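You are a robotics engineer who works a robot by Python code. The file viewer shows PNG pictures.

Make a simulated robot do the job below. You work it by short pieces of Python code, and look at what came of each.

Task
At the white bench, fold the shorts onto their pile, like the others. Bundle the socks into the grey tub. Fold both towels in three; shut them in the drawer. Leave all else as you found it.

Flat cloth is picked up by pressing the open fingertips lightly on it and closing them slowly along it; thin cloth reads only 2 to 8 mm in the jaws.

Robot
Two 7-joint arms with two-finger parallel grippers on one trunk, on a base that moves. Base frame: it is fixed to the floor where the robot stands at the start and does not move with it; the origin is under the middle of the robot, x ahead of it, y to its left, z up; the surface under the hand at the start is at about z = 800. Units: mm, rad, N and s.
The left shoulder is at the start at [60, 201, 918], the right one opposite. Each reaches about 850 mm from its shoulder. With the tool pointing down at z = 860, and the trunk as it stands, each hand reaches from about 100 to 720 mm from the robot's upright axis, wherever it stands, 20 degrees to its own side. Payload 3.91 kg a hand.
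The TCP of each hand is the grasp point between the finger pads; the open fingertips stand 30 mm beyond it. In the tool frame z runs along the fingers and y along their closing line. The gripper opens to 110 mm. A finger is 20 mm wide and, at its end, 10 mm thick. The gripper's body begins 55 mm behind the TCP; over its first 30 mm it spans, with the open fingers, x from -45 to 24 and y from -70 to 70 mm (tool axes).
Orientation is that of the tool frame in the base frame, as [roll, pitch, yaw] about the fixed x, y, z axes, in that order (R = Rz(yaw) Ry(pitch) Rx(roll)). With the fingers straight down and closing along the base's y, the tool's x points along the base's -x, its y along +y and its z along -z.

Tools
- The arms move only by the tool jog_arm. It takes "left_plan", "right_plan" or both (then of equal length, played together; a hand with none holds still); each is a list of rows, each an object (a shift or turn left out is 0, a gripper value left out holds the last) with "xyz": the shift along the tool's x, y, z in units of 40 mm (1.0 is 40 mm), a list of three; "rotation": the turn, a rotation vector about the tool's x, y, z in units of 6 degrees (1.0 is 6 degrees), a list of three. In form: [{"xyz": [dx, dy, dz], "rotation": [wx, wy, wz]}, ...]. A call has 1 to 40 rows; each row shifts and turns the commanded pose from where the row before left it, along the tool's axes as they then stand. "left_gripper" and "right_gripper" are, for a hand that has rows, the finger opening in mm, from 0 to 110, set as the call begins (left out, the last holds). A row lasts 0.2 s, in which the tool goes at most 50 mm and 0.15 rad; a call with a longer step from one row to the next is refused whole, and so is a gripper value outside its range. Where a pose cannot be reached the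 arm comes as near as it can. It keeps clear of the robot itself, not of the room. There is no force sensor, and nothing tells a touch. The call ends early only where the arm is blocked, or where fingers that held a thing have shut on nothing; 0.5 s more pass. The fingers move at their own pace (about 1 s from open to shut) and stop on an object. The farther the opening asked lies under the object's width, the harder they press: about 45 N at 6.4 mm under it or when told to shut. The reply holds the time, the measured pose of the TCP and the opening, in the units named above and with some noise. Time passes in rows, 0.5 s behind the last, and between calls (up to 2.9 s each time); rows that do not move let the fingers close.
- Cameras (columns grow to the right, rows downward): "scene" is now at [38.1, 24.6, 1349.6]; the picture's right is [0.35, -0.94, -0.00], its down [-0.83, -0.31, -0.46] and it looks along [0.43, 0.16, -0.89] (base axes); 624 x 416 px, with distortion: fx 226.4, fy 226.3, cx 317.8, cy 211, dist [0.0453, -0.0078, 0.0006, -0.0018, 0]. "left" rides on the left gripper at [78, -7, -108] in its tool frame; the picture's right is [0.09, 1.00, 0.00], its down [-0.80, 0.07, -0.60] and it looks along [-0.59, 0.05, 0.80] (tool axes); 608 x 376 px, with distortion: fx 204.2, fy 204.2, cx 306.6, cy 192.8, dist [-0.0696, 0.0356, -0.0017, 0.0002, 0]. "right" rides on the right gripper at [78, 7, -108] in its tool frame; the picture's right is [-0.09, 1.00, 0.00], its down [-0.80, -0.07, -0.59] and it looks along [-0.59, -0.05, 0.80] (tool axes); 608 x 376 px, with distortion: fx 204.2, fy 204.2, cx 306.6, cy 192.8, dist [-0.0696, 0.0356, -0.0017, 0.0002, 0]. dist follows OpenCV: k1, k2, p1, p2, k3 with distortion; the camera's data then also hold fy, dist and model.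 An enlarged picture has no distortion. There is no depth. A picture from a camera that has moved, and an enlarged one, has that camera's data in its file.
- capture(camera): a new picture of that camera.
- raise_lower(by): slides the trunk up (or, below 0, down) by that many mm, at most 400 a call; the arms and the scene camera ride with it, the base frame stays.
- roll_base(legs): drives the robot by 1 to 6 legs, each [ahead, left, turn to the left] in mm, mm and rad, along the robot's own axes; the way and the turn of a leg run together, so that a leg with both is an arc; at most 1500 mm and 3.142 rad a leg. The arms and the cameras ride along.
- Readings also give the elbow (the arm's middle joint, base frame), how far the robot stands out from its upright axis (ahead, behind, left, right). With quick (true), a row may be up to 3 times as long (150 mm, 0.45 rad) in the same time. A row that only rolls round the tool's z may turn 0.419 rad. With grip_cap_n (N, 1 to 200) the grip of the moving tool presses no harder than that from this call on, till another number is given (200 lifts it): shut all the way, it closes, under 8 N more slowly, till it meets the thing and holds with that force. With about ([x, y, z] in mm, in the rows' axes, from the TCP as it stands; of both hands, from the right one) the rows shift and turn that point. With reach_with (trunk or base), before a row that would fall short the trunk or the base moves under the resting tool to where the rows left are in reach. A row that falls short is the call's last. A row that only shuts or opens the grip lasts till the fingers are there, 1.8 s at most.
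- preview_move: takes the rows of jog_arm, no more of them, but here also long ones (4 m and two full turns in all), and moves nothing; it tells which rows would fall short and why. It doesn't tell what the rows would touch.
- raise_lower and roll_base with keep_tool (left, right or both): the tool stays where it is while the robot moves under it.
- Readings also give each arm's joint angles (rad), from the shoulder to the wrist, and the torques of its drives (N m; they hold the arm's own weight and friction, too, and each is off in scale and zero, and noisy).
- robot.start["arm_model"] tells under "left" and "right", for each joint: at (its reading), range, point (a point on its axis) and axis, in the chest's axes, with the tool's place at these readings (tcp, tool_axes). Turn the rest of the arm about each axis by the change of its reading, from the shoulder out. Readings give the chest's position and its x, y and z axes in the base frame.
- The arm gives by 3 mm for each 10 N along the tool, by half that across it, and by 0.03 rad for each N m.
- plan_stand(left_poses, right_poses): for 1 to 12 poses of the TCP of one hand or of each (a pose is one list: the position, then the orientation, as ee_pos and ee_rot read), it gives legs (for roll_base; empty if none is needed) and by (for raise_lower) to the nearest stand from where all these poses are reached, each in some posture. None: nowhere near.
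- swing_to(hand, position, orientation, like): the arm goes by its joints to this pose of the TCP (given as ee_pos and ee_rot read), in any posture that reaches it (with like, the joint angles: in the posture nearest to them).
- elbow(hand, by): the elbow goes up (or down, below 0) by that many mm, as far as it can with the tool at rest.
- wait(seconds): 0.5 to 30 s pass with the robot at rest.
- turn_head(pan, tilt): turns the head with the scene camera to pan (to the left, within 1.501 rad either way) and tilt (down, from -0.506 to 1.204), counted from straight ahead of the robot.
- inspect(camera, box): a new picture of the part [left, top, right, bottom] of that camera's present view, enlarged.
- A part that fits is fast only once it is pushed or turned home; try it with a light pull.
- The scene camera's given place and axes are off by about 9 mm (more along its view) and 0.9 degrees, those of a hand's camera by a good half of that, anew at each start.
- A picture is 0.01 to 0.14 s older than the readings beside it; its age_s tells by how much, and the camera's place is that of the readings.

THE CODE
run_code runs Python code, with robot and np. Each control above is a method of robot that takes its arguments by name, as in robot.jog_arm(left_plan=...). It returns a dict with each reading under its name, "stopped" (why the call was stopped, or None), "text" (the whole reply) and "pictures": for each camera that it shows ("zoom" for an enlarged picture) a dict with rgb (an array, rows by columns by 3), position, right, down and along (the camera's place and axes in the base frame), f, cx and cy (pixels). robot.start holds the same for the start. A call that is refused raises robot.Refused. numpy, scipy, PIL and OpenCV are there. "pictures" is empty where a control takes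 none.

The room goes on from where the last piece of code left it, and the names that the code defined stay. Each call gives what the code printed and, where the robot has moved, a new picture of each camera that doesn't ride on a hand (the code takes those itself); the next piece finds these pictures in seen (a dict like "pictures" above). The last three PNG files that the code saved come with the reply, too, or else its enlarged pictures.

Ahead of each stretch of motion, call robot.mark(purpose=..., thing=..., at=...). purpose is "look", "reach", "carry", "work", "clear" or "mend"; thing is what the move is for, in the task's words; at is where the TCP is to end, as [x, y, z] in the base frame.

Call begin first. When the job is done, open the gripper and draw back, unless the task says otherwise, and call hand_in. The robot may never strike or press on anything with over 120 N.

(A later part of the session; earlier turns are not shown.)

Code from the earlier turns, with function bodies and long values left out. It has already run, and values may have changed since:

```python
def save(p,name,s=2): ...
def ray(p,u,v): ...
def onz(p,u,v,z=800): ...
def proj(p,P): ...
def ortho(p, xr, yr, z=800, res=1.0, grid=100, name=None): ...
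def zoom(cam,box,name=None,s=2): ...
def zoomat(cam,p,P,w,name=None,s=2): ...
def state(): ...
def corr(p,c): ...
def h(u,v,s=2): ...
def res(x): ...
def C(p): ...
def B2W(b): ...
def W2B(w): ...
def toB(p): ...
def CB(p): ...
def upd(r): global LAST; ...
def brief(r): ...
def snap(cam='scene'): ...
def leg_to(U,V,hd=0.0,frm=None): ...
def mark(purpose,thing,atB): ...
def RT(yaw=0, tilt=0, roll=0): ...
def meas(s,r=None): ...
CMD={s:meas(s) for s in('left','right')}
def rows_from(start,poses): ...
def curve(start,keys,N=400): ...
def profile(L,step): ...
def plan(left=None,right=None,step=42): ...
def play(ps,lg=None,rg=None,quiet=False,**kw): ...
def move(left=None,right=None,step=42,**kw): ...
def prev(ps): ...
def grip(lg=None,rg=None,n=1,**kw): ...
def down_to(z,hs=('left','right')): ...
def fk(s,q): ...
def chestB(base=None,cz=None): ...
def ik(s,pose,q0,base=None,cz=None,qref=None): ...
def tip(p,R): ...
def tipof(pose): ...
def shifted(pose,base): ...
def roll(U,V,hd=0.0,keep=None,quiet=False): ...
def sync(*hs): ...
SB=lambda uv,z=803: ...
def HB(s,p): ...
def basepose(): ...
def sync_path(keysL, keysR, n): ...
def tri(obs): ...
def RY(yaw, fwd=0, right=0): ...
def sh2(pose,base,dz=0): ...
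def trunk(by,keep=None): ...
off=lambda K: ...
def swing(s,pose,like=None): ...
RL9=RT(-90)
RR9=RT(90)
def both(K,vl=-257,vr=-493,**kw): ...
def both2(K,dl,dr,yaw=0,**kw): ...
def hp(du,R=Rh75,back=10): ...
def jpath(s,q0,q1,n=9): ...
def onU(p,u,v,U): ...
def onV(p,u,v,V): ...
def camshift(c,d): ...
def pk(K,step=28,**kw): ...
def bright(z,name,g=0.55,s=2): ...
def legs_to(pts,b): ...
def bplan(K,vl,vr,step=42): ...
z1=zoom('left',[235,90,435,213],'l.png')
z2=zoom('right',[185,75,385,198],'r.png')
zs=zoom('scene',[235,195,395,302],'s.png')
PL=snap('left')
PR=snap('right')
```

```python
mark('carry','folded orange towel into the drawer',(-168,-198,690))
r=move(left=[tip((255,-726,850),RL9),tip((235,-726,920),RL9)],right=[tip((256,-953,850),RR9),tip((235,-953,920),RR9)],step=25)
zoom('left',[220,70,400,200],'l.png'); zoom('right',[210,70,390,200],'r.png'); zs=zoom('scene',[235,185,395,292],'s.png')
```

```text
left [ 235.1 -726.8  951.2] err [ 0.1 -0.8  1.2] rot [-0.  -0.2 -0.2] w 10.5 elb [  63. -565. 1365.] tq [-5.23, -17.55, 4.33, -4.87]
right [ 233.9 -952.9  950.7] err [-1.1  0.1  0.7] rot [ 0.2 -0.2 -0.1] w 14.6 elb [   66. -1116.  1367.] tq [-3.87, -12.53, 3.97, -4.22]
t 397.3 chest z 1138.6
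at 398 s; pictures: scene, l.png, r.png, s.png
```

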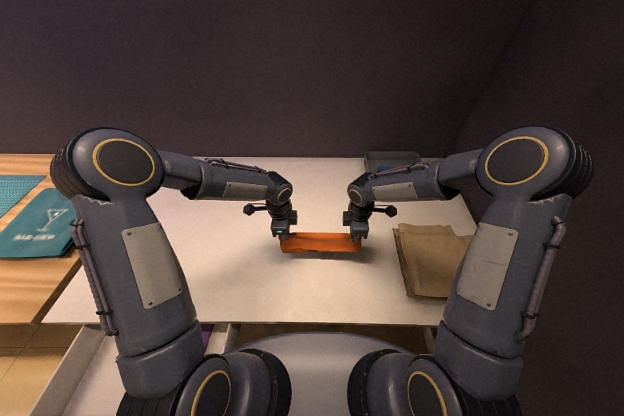

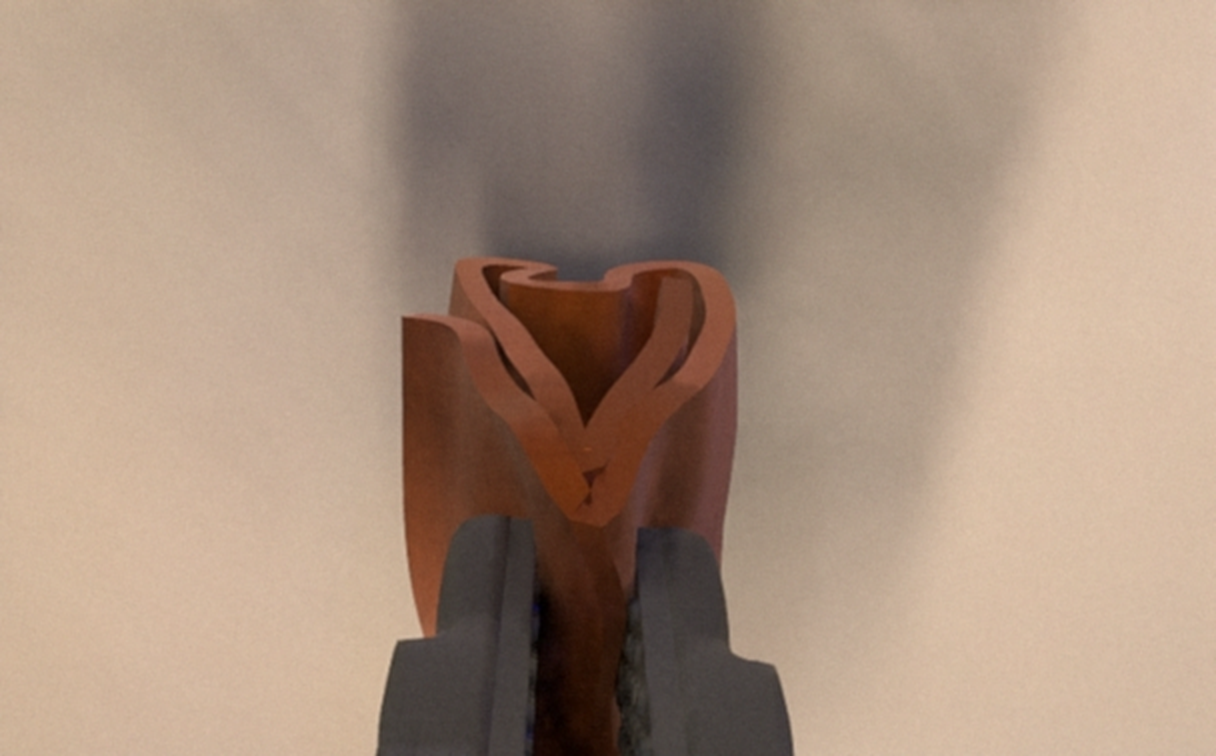

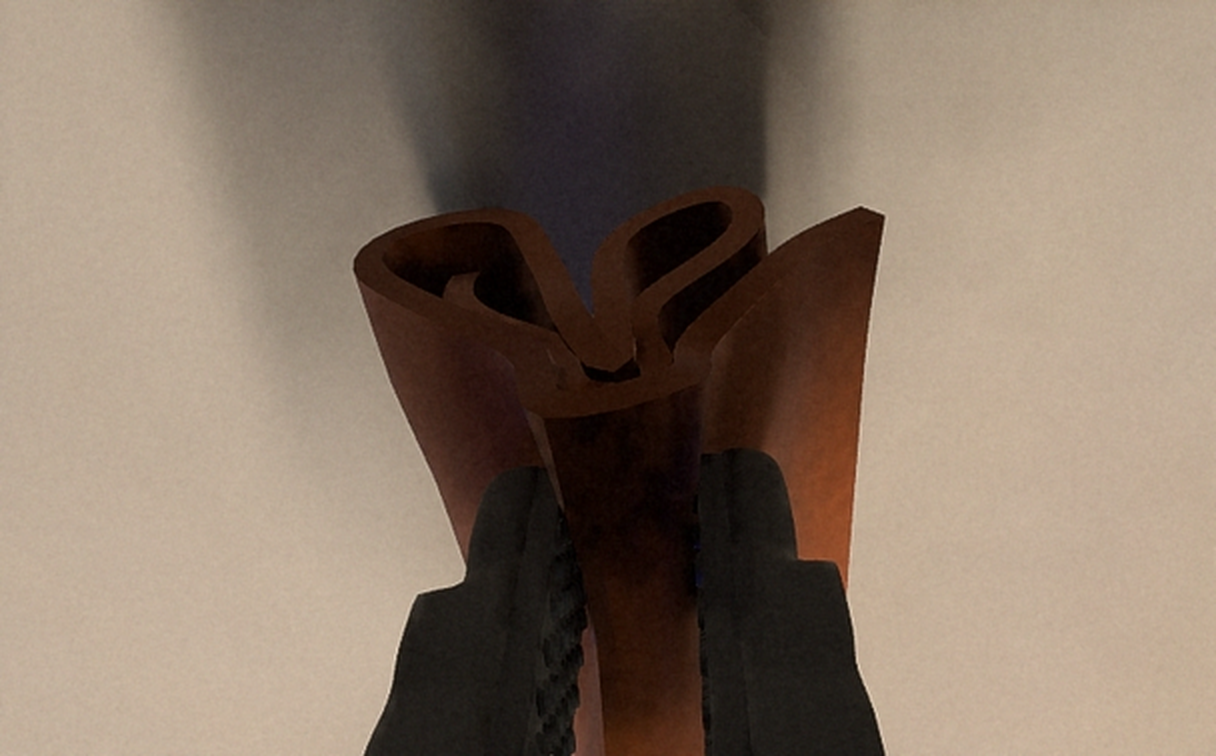

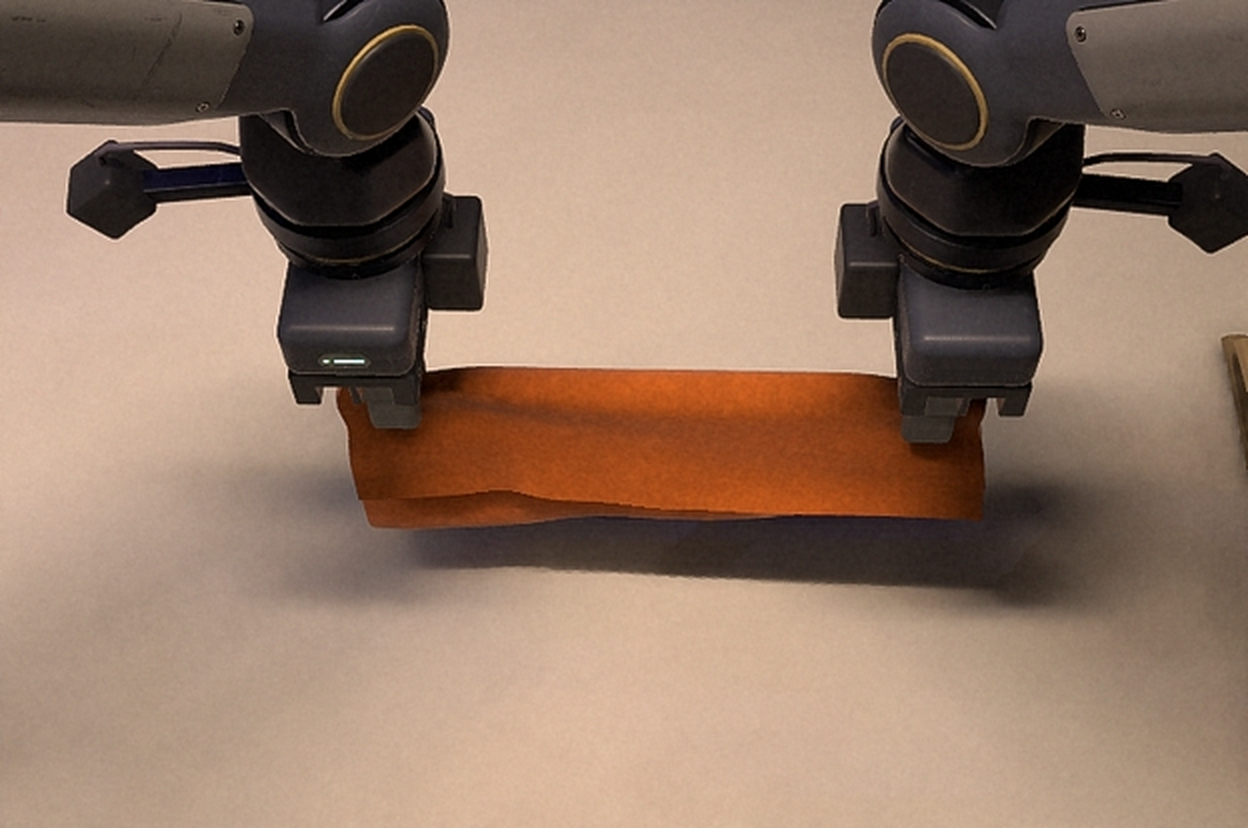

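```python
b=basepose()
L=legs_to([(-552,-830),(-636,-314)],b); L[1][2]=float(-b[2]); print(L)
r=robot.roll_base(legs=L); upd(r); sync()
print(r['stopped'], basepose(), r['left_width'], r['right_width'], CMD['left'][0], CMD['right'][0])
assert abs(CMD['left'][0][0]+167)<20 and abs(CMD['left'][0][1]+197)<25
r=trunk(-148)
print(CMD['left'][0], CMD['right'][0])
P=snap('scene'); zs=zoom('scene',[225,190,405,310],'s.png'); cz=CB(zs)
PL=snap('left'); PR=snap('right'); save(PL,'l.png'); save(PR,'r.png')
cl=HB('left',PL); cr=HB('right',PR)
```

```text
[[-317.9723706108557, 16.182639666368587, 0.0], [-79.25714631014898, 516.7497506131683, -0.009184839491313851]]
None [-6.35608515e+02 -3.10412836e+02  1.84839491e-04] 10.5 14.6 [-165.56568975 -198.51602549  950.4       ] [-168.81359746 -425.23378195  949.4       ]
chest z 991.1 None
[-166.33398544 -198.27164519  802.8       ] [-169.12099434 -424.27696057  802.1       ]
at 405 s; pictures: scene, s.png, l.png, r.png
```

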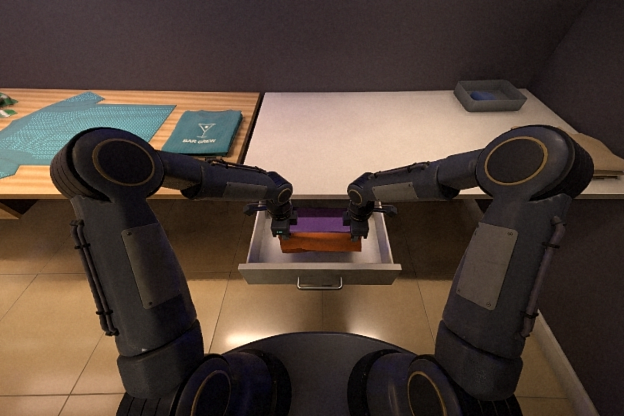

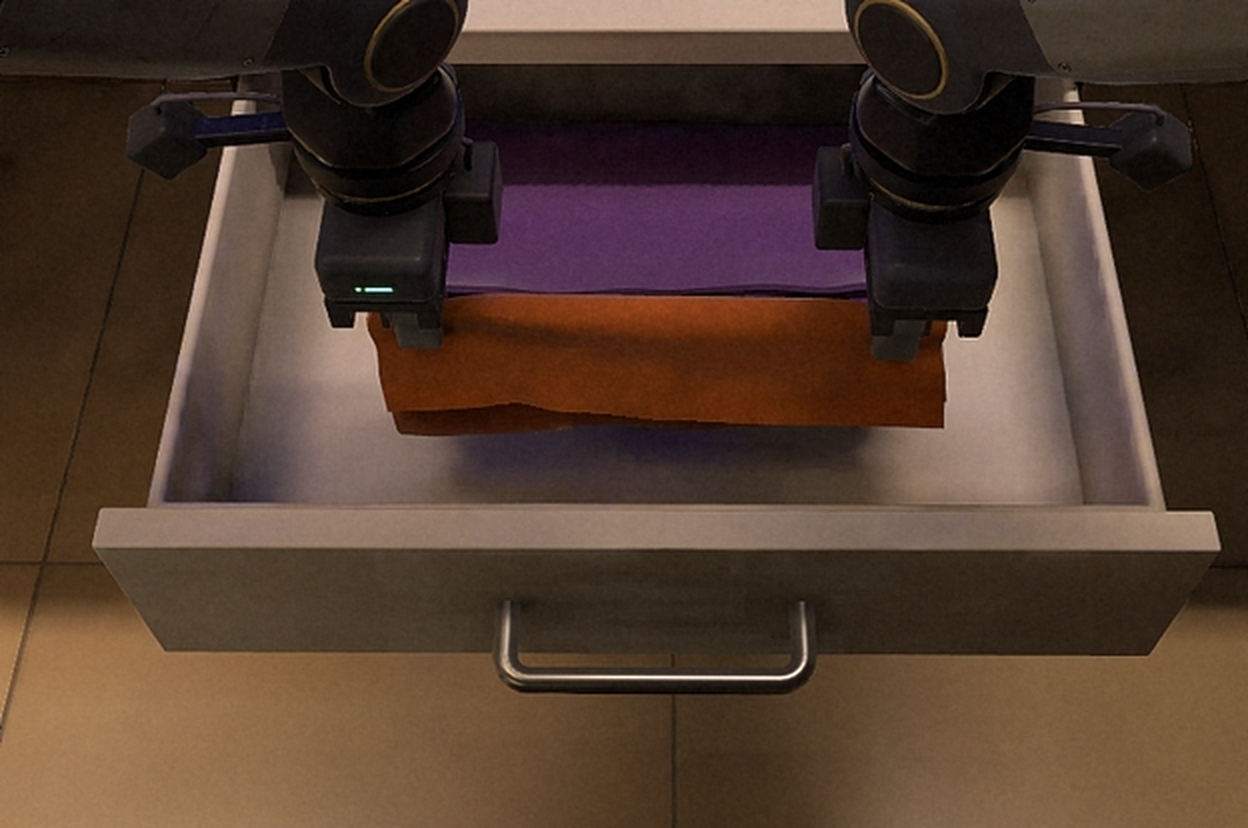

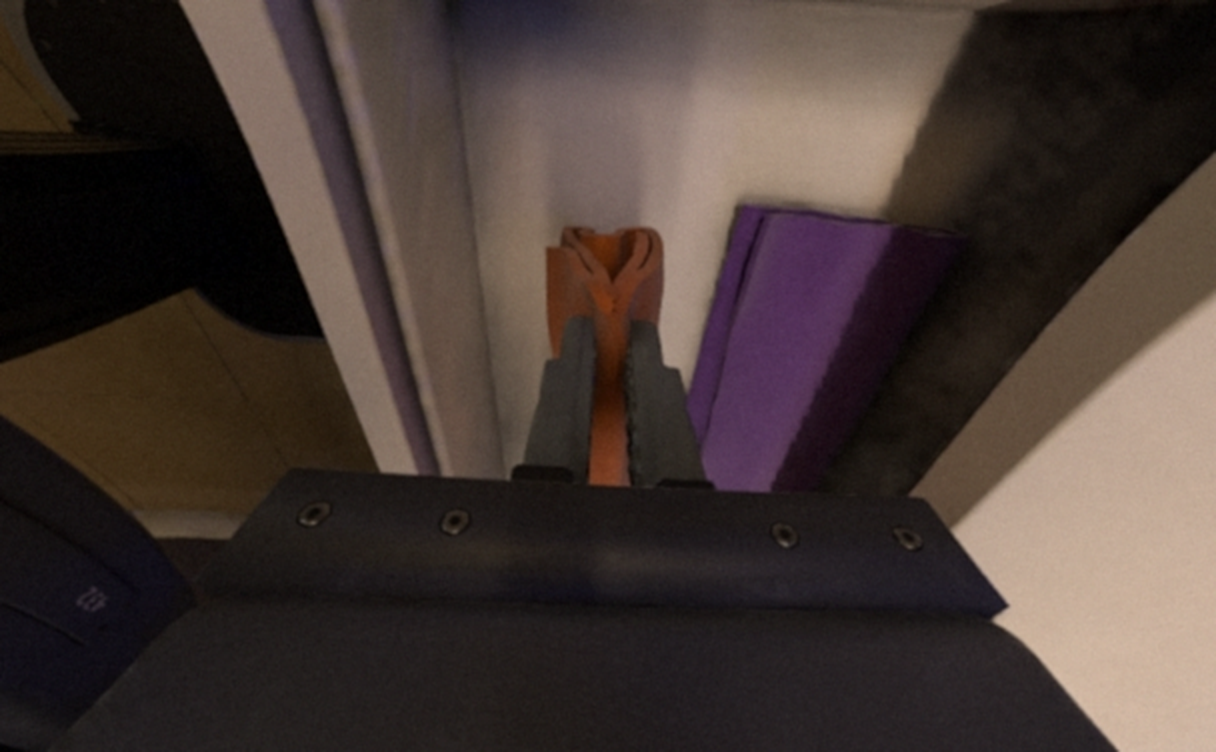

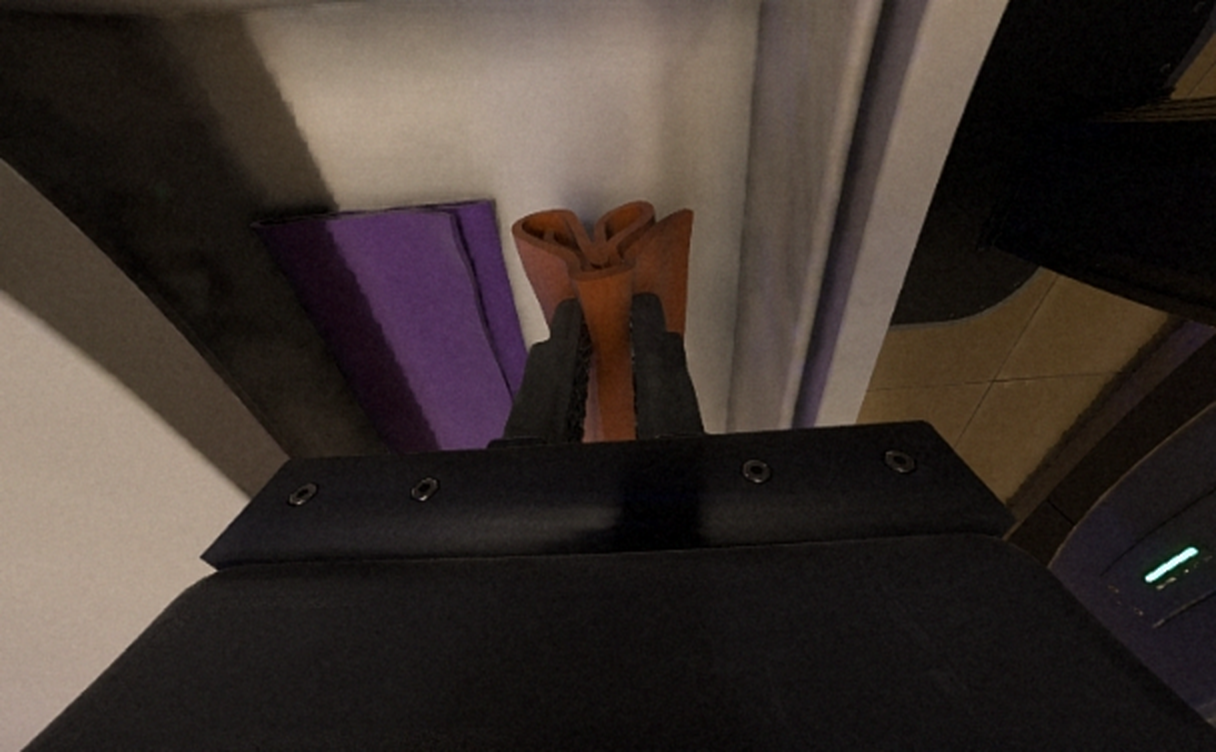

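```python
print('wall',[onz(cl,*h(*uv),650).round(0) for uv in [(458,60),(480,280),(502,460)]],[onz(cr,*h(*uv),650).round(0) for uv in [(758,20),(742,230),(728,420)]])
print('walltop',[onz(cl,*h(*uv),755).round(0) for uv in [(335,30),(385,250),(445,465)]],[onz(cr,*h(*uv),755).round(0) for uv in [(868,20),(828,230),(790,420)]])
print('purple',[onz(cl,*h(*uv),657).round(0) for uv in [(738,207),(692,385),(965,238)]],[onz(cr,*h(*uv),657).round(0) for uv in [(494,200),(524,345),(250,224)]])
print('side',onz(cl,*h(970,12),650).round(0), onz(cr,*h(250,10),650).round(0))
```

```text
wall [array([-249., -116.,  650.]), array([-251., -230.,  650.]), array([-253., -400.,  650.])] [array([-248., -512.,  650.]), array([-247., -413.,  650.]), array([-248., -257.,  650.])]
walltop [array([-249., -115.,  755.]), array([-252., -176.,  755.]), array([-250., -291.,  755.])] [array([-250., -500.,  755.]), array([-250., -443.,  755.]), array([-250., -351.,  755.])]
purple [array([ -96., -173.,  657.]), array([-100., -300.,  657.]), array([  46., -179.,  657.])] [array([-102., -448.,  657.]), array([ -97., -350.,  657.]), array([  50., -452.,  657.])]
side [ -9. -84. 650.] [ -10. -538.  650.]
at 405 s; pictures: none, as the robot has not moved
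```

```python
def pk2(K,step=28,dl=0,**kw):
    ps=plan(left=[tip((u,-197+dv,z+dl),RL9) for u,dv,z in K],right=[tip((u,-424+dv,z),RR9) for u,dv,z in K],step=step)
    prev(ps)
    return play(ps,**kw)
r=pk2([(-172,42,752),(-173,58,730),(-173,35,716),(-173,-10,701),(-173,-56,687)],step=24)
zoom('left',[210,85,410,215],'l.png'); zoom('right',[205,80,405,210],'r.png'); zs=zoom('scene',[225,190,405,310],'s.png')
```

```text
every row is in reach
left [-172.9 -253.   717.7] err [0.1 0.  0.7] rot [ 0.1 -0.2 -0.3] w 10.5 elb [-288.  -93. 1168.] tq [-5.16, -20.01, 3.59, -3.34]
right [-173.2 -480.3  717.6] err [-0.2 -0.3  0.6] rot [ 0.3 -0.2 -0.2] w 14.6 elb [-311. -602. 1178.] tq [-4.5, -13.01, 3.38, -3.44]
t 407.8 chest z 991.1
at 408 s; pictures: scene, l.png, r.png, s.png
```

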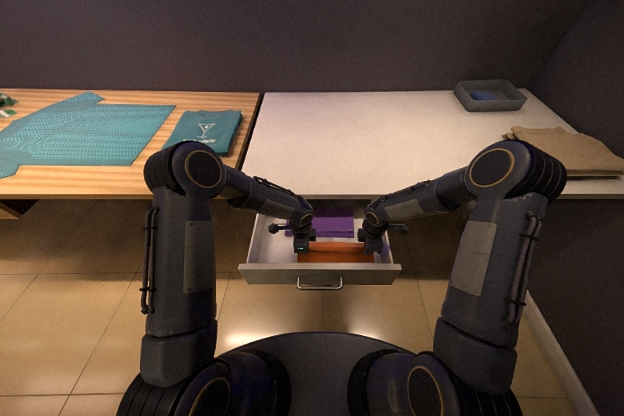

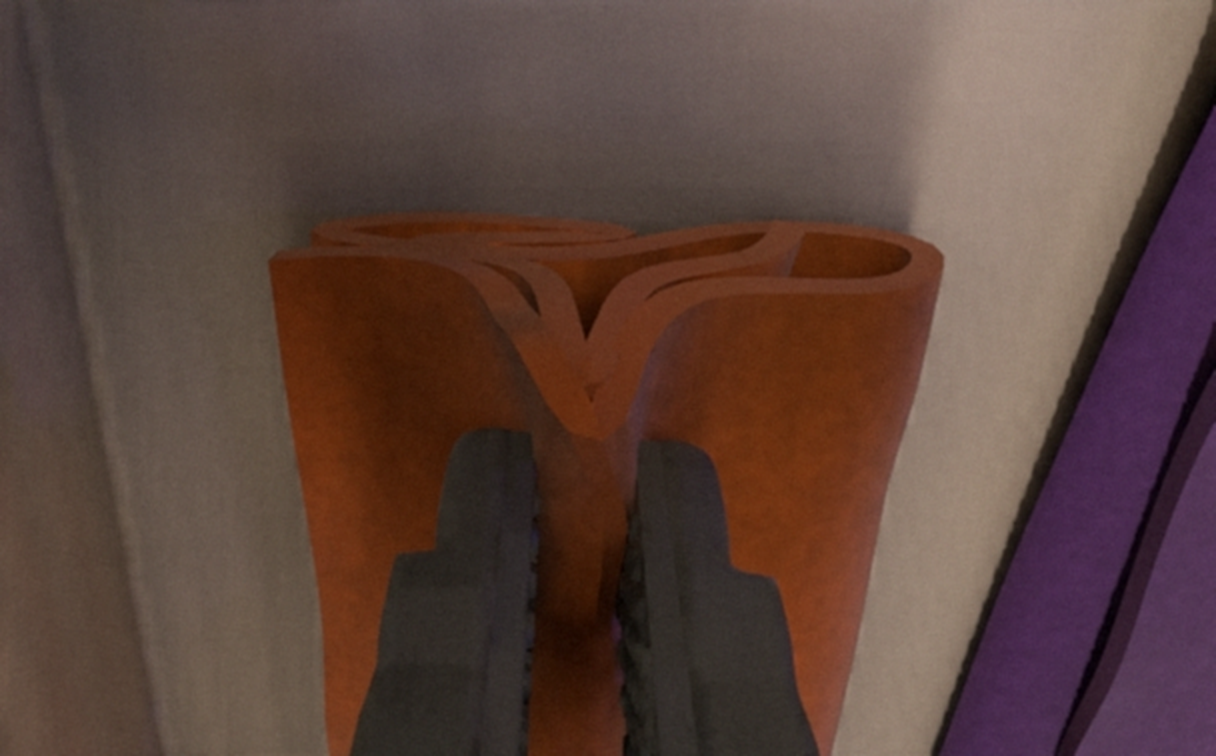

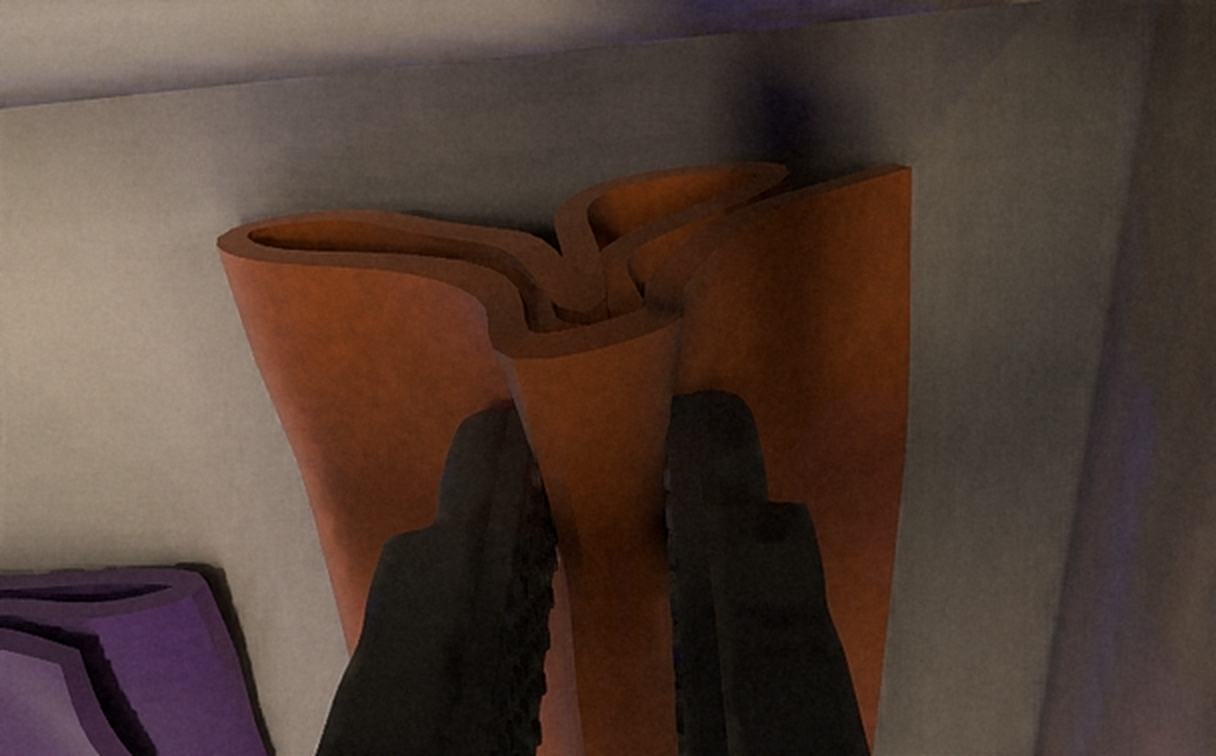

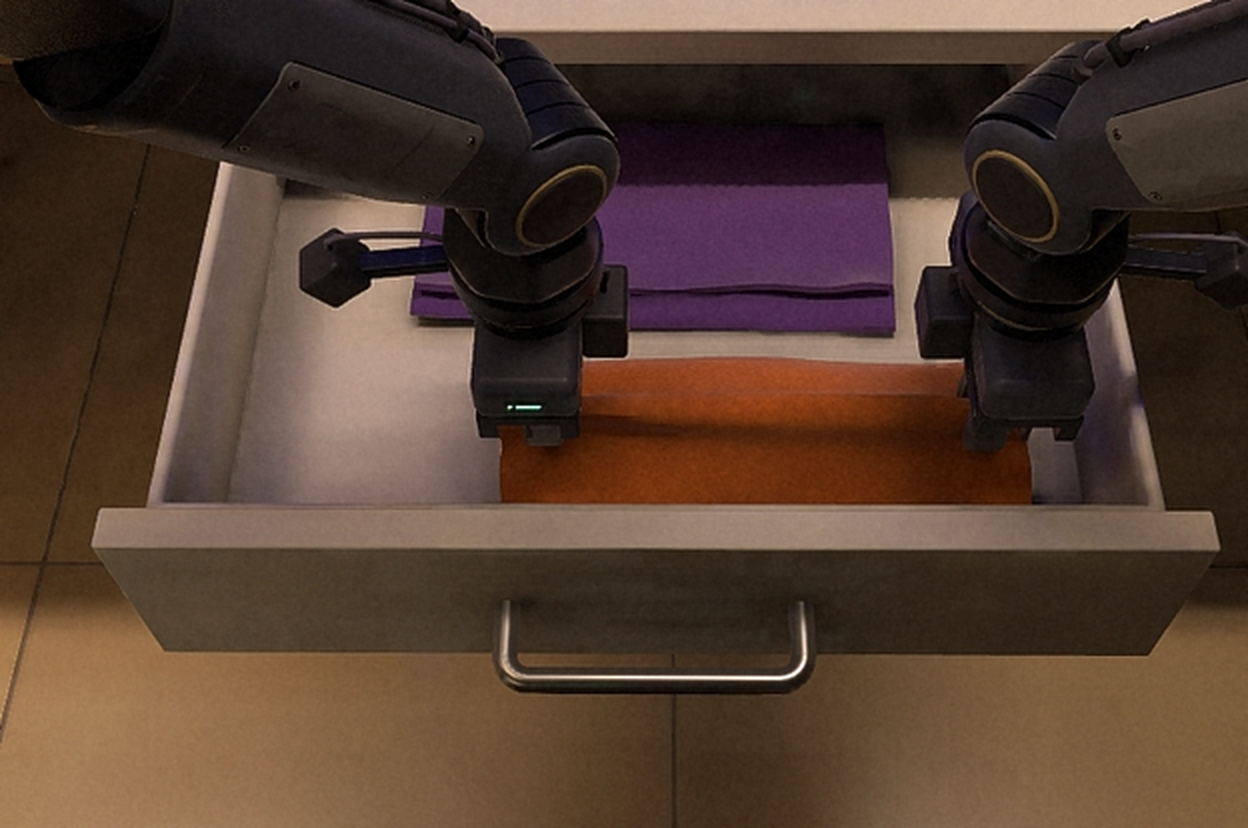

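```python
mark('mend','orange towel: pleat in its bottom layer',(-173,-213,775))
Lp=[(-173,-236,712),(-173,-218,735),(-173,-213,745)]
Rp=[(-173,-459,678),(-173,-434,668),(-173,-423,658)]
ps=plan(left=[tip(p,RL9) for p in Lp],right=[tip(p,RR9) for p in Rp],step=18); prev(ps)
r=play(ps)
zoom('left',[210,75,410,205],'l.png'); zoom('right',[205,80,405,210],'r.png'); zs=zoom('scene',[225,190,405,310],'s.png')
```

```text
every row is in reach
left [-173.1 -213.1  775. ] err [-0.1 -0.1  0. ] rot [-0.  -0.1 -0.3] w 10.5 elb [-320.  -51. 1205.] tq [-4.79, -19.65, 3.71, -4.77]
right [-172.6 -422.6  691.6] err [0.4 0.4 3.6] rot [ 0.3 -0.2 -0.3] w 14.3 elb [-286. -556. 1158.] tq [-3.48, -10.12, 2.07, -2.54]
t 409.6 chest z 991.1
at 410 s; pictures: scene, l.png, r.png, s.png
```

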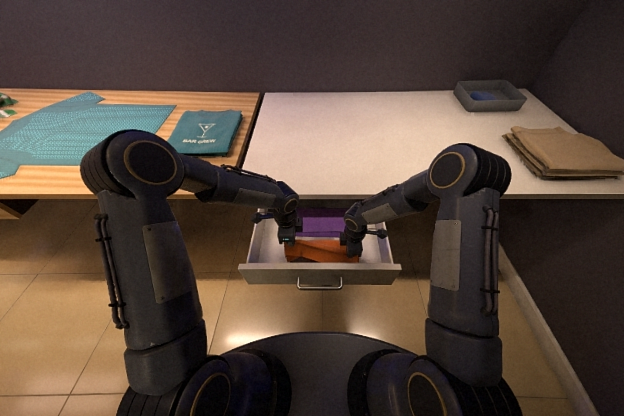

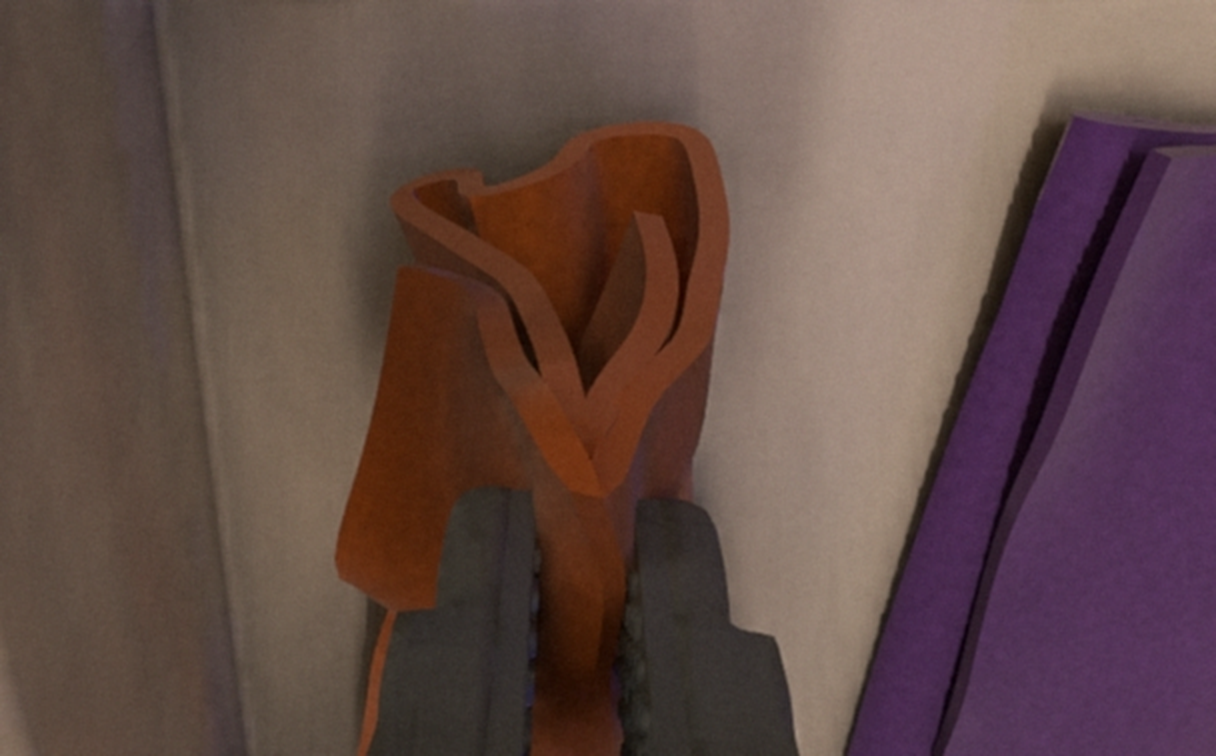

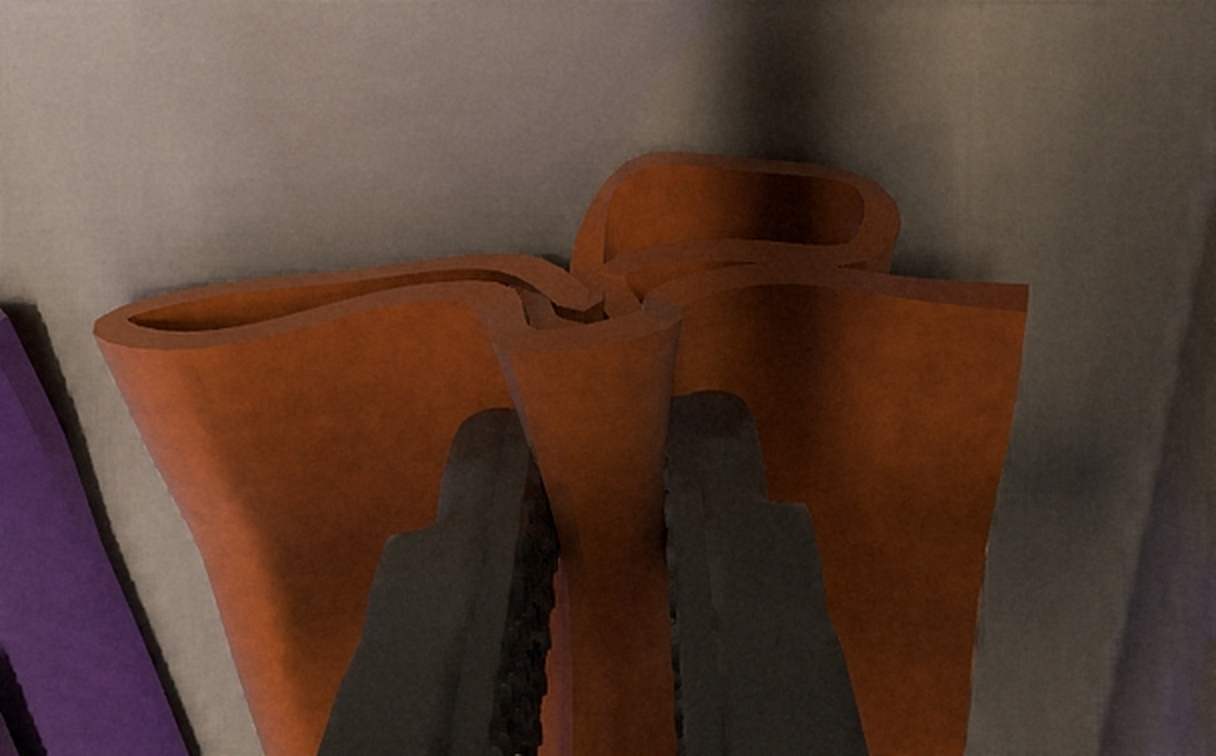

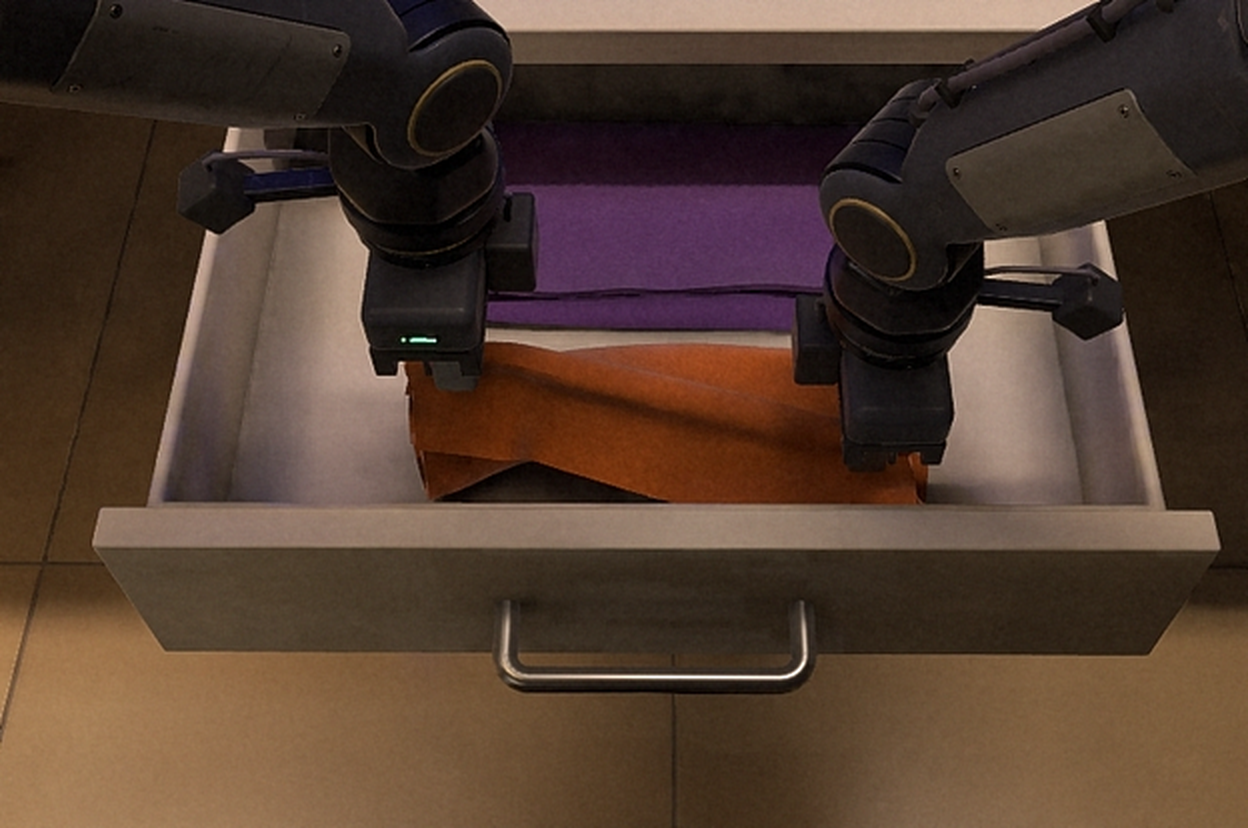

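```python
r=grip(None,52,n=1)
zoom('left',[210,75,410,205],'l.png'); zoom('right',[185,80,425,228],'r.png'); zs=zoom('scene',[225,190,405,310],'s.png')
```

```text
right [-171.9 -421.8  689.9] err [1.1 1.2 1.9] rot [ 0.5 -0.3 -0.4] w 52.0 elb [-285. -556. 1157.] tq [-3.33, -10.99, 1.98, -2.47]
t 410.7 chest z 991.1
at 411 s; pictures: scene, l.png, r.png, s.png
```

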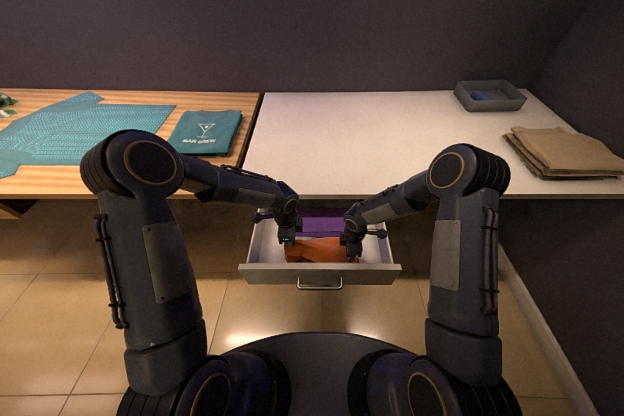

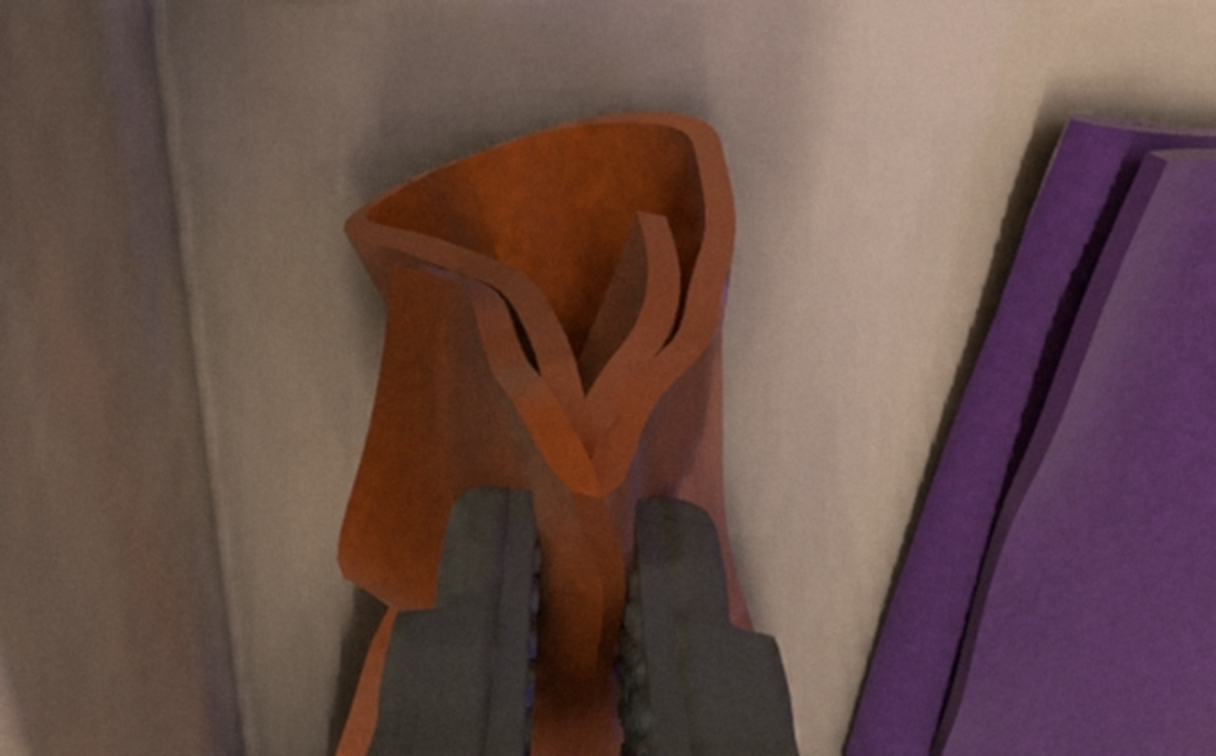

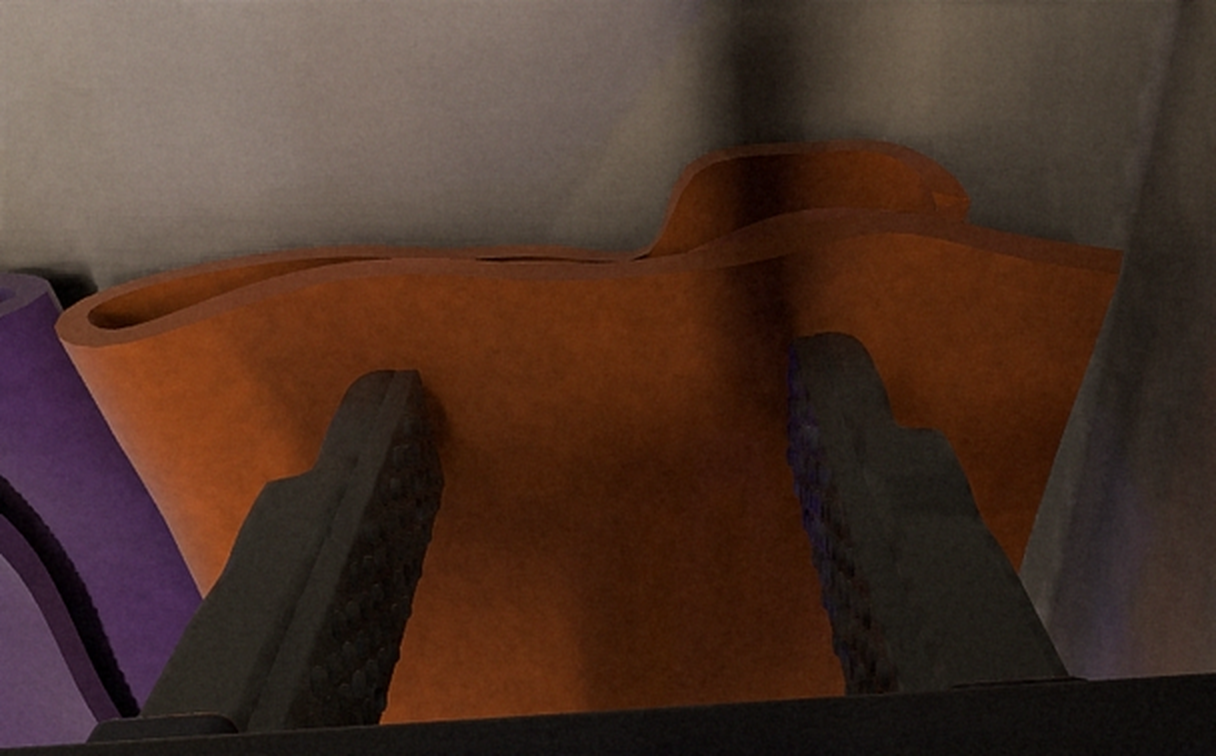

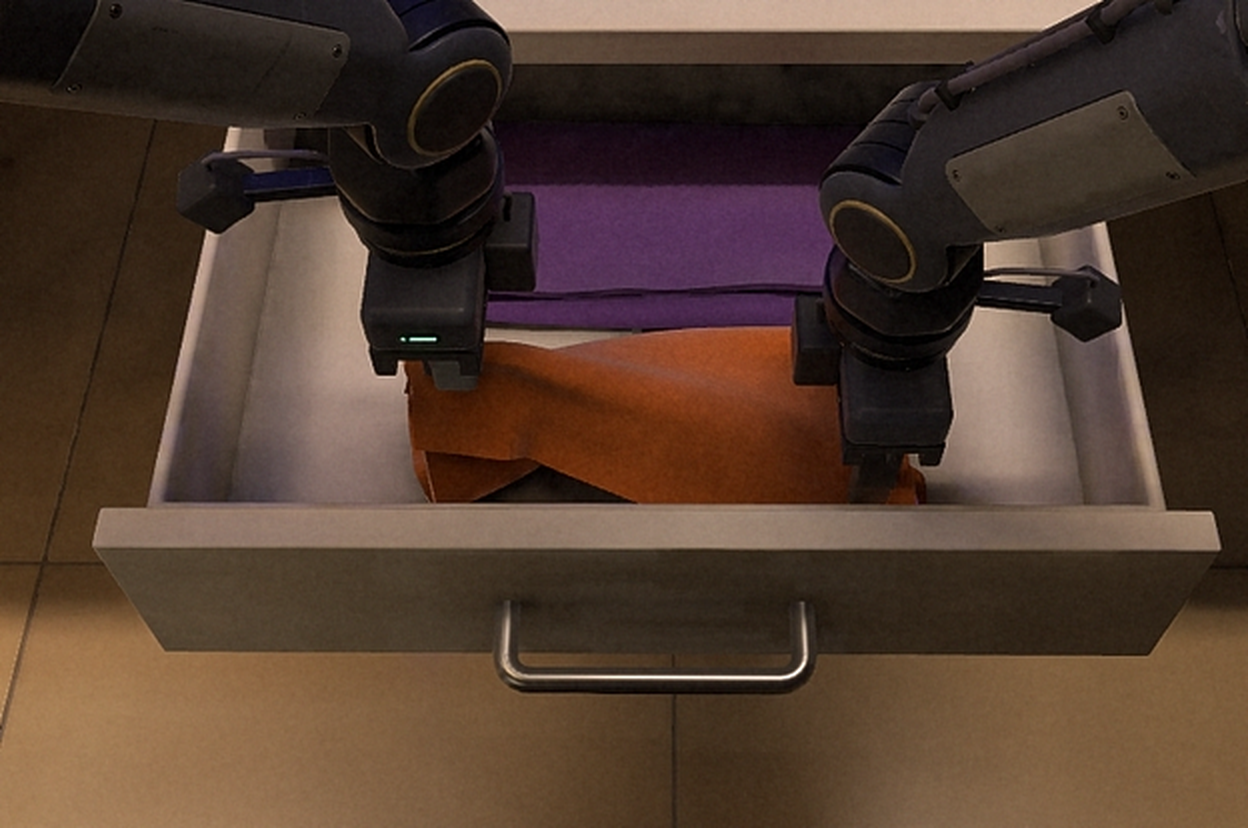

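```python
r=move(right=[tip((-173,-425,700),RR9)],step=25)
zoom('left',[210,75,410,205],'l.png'); z2=zoom('right',[195,60,415,196],'r.png'); bright(z2,'r.png',0.65); zs=zoom('scene',[225,190,405,310],'s.png')
```

```text
right [-172.6 -425.4  730.6] err [ 0.4 -0.4  0.6] rot [ 0.3 -0.2 -0.3] w 52.4 elb [-305. -568. 1183.] tq [-4.48, -12.7, 4.14, -3.7]
t 412.3 chest z 991.1
at 412 s; pictures: scene, l.png, r.png, s.png
```

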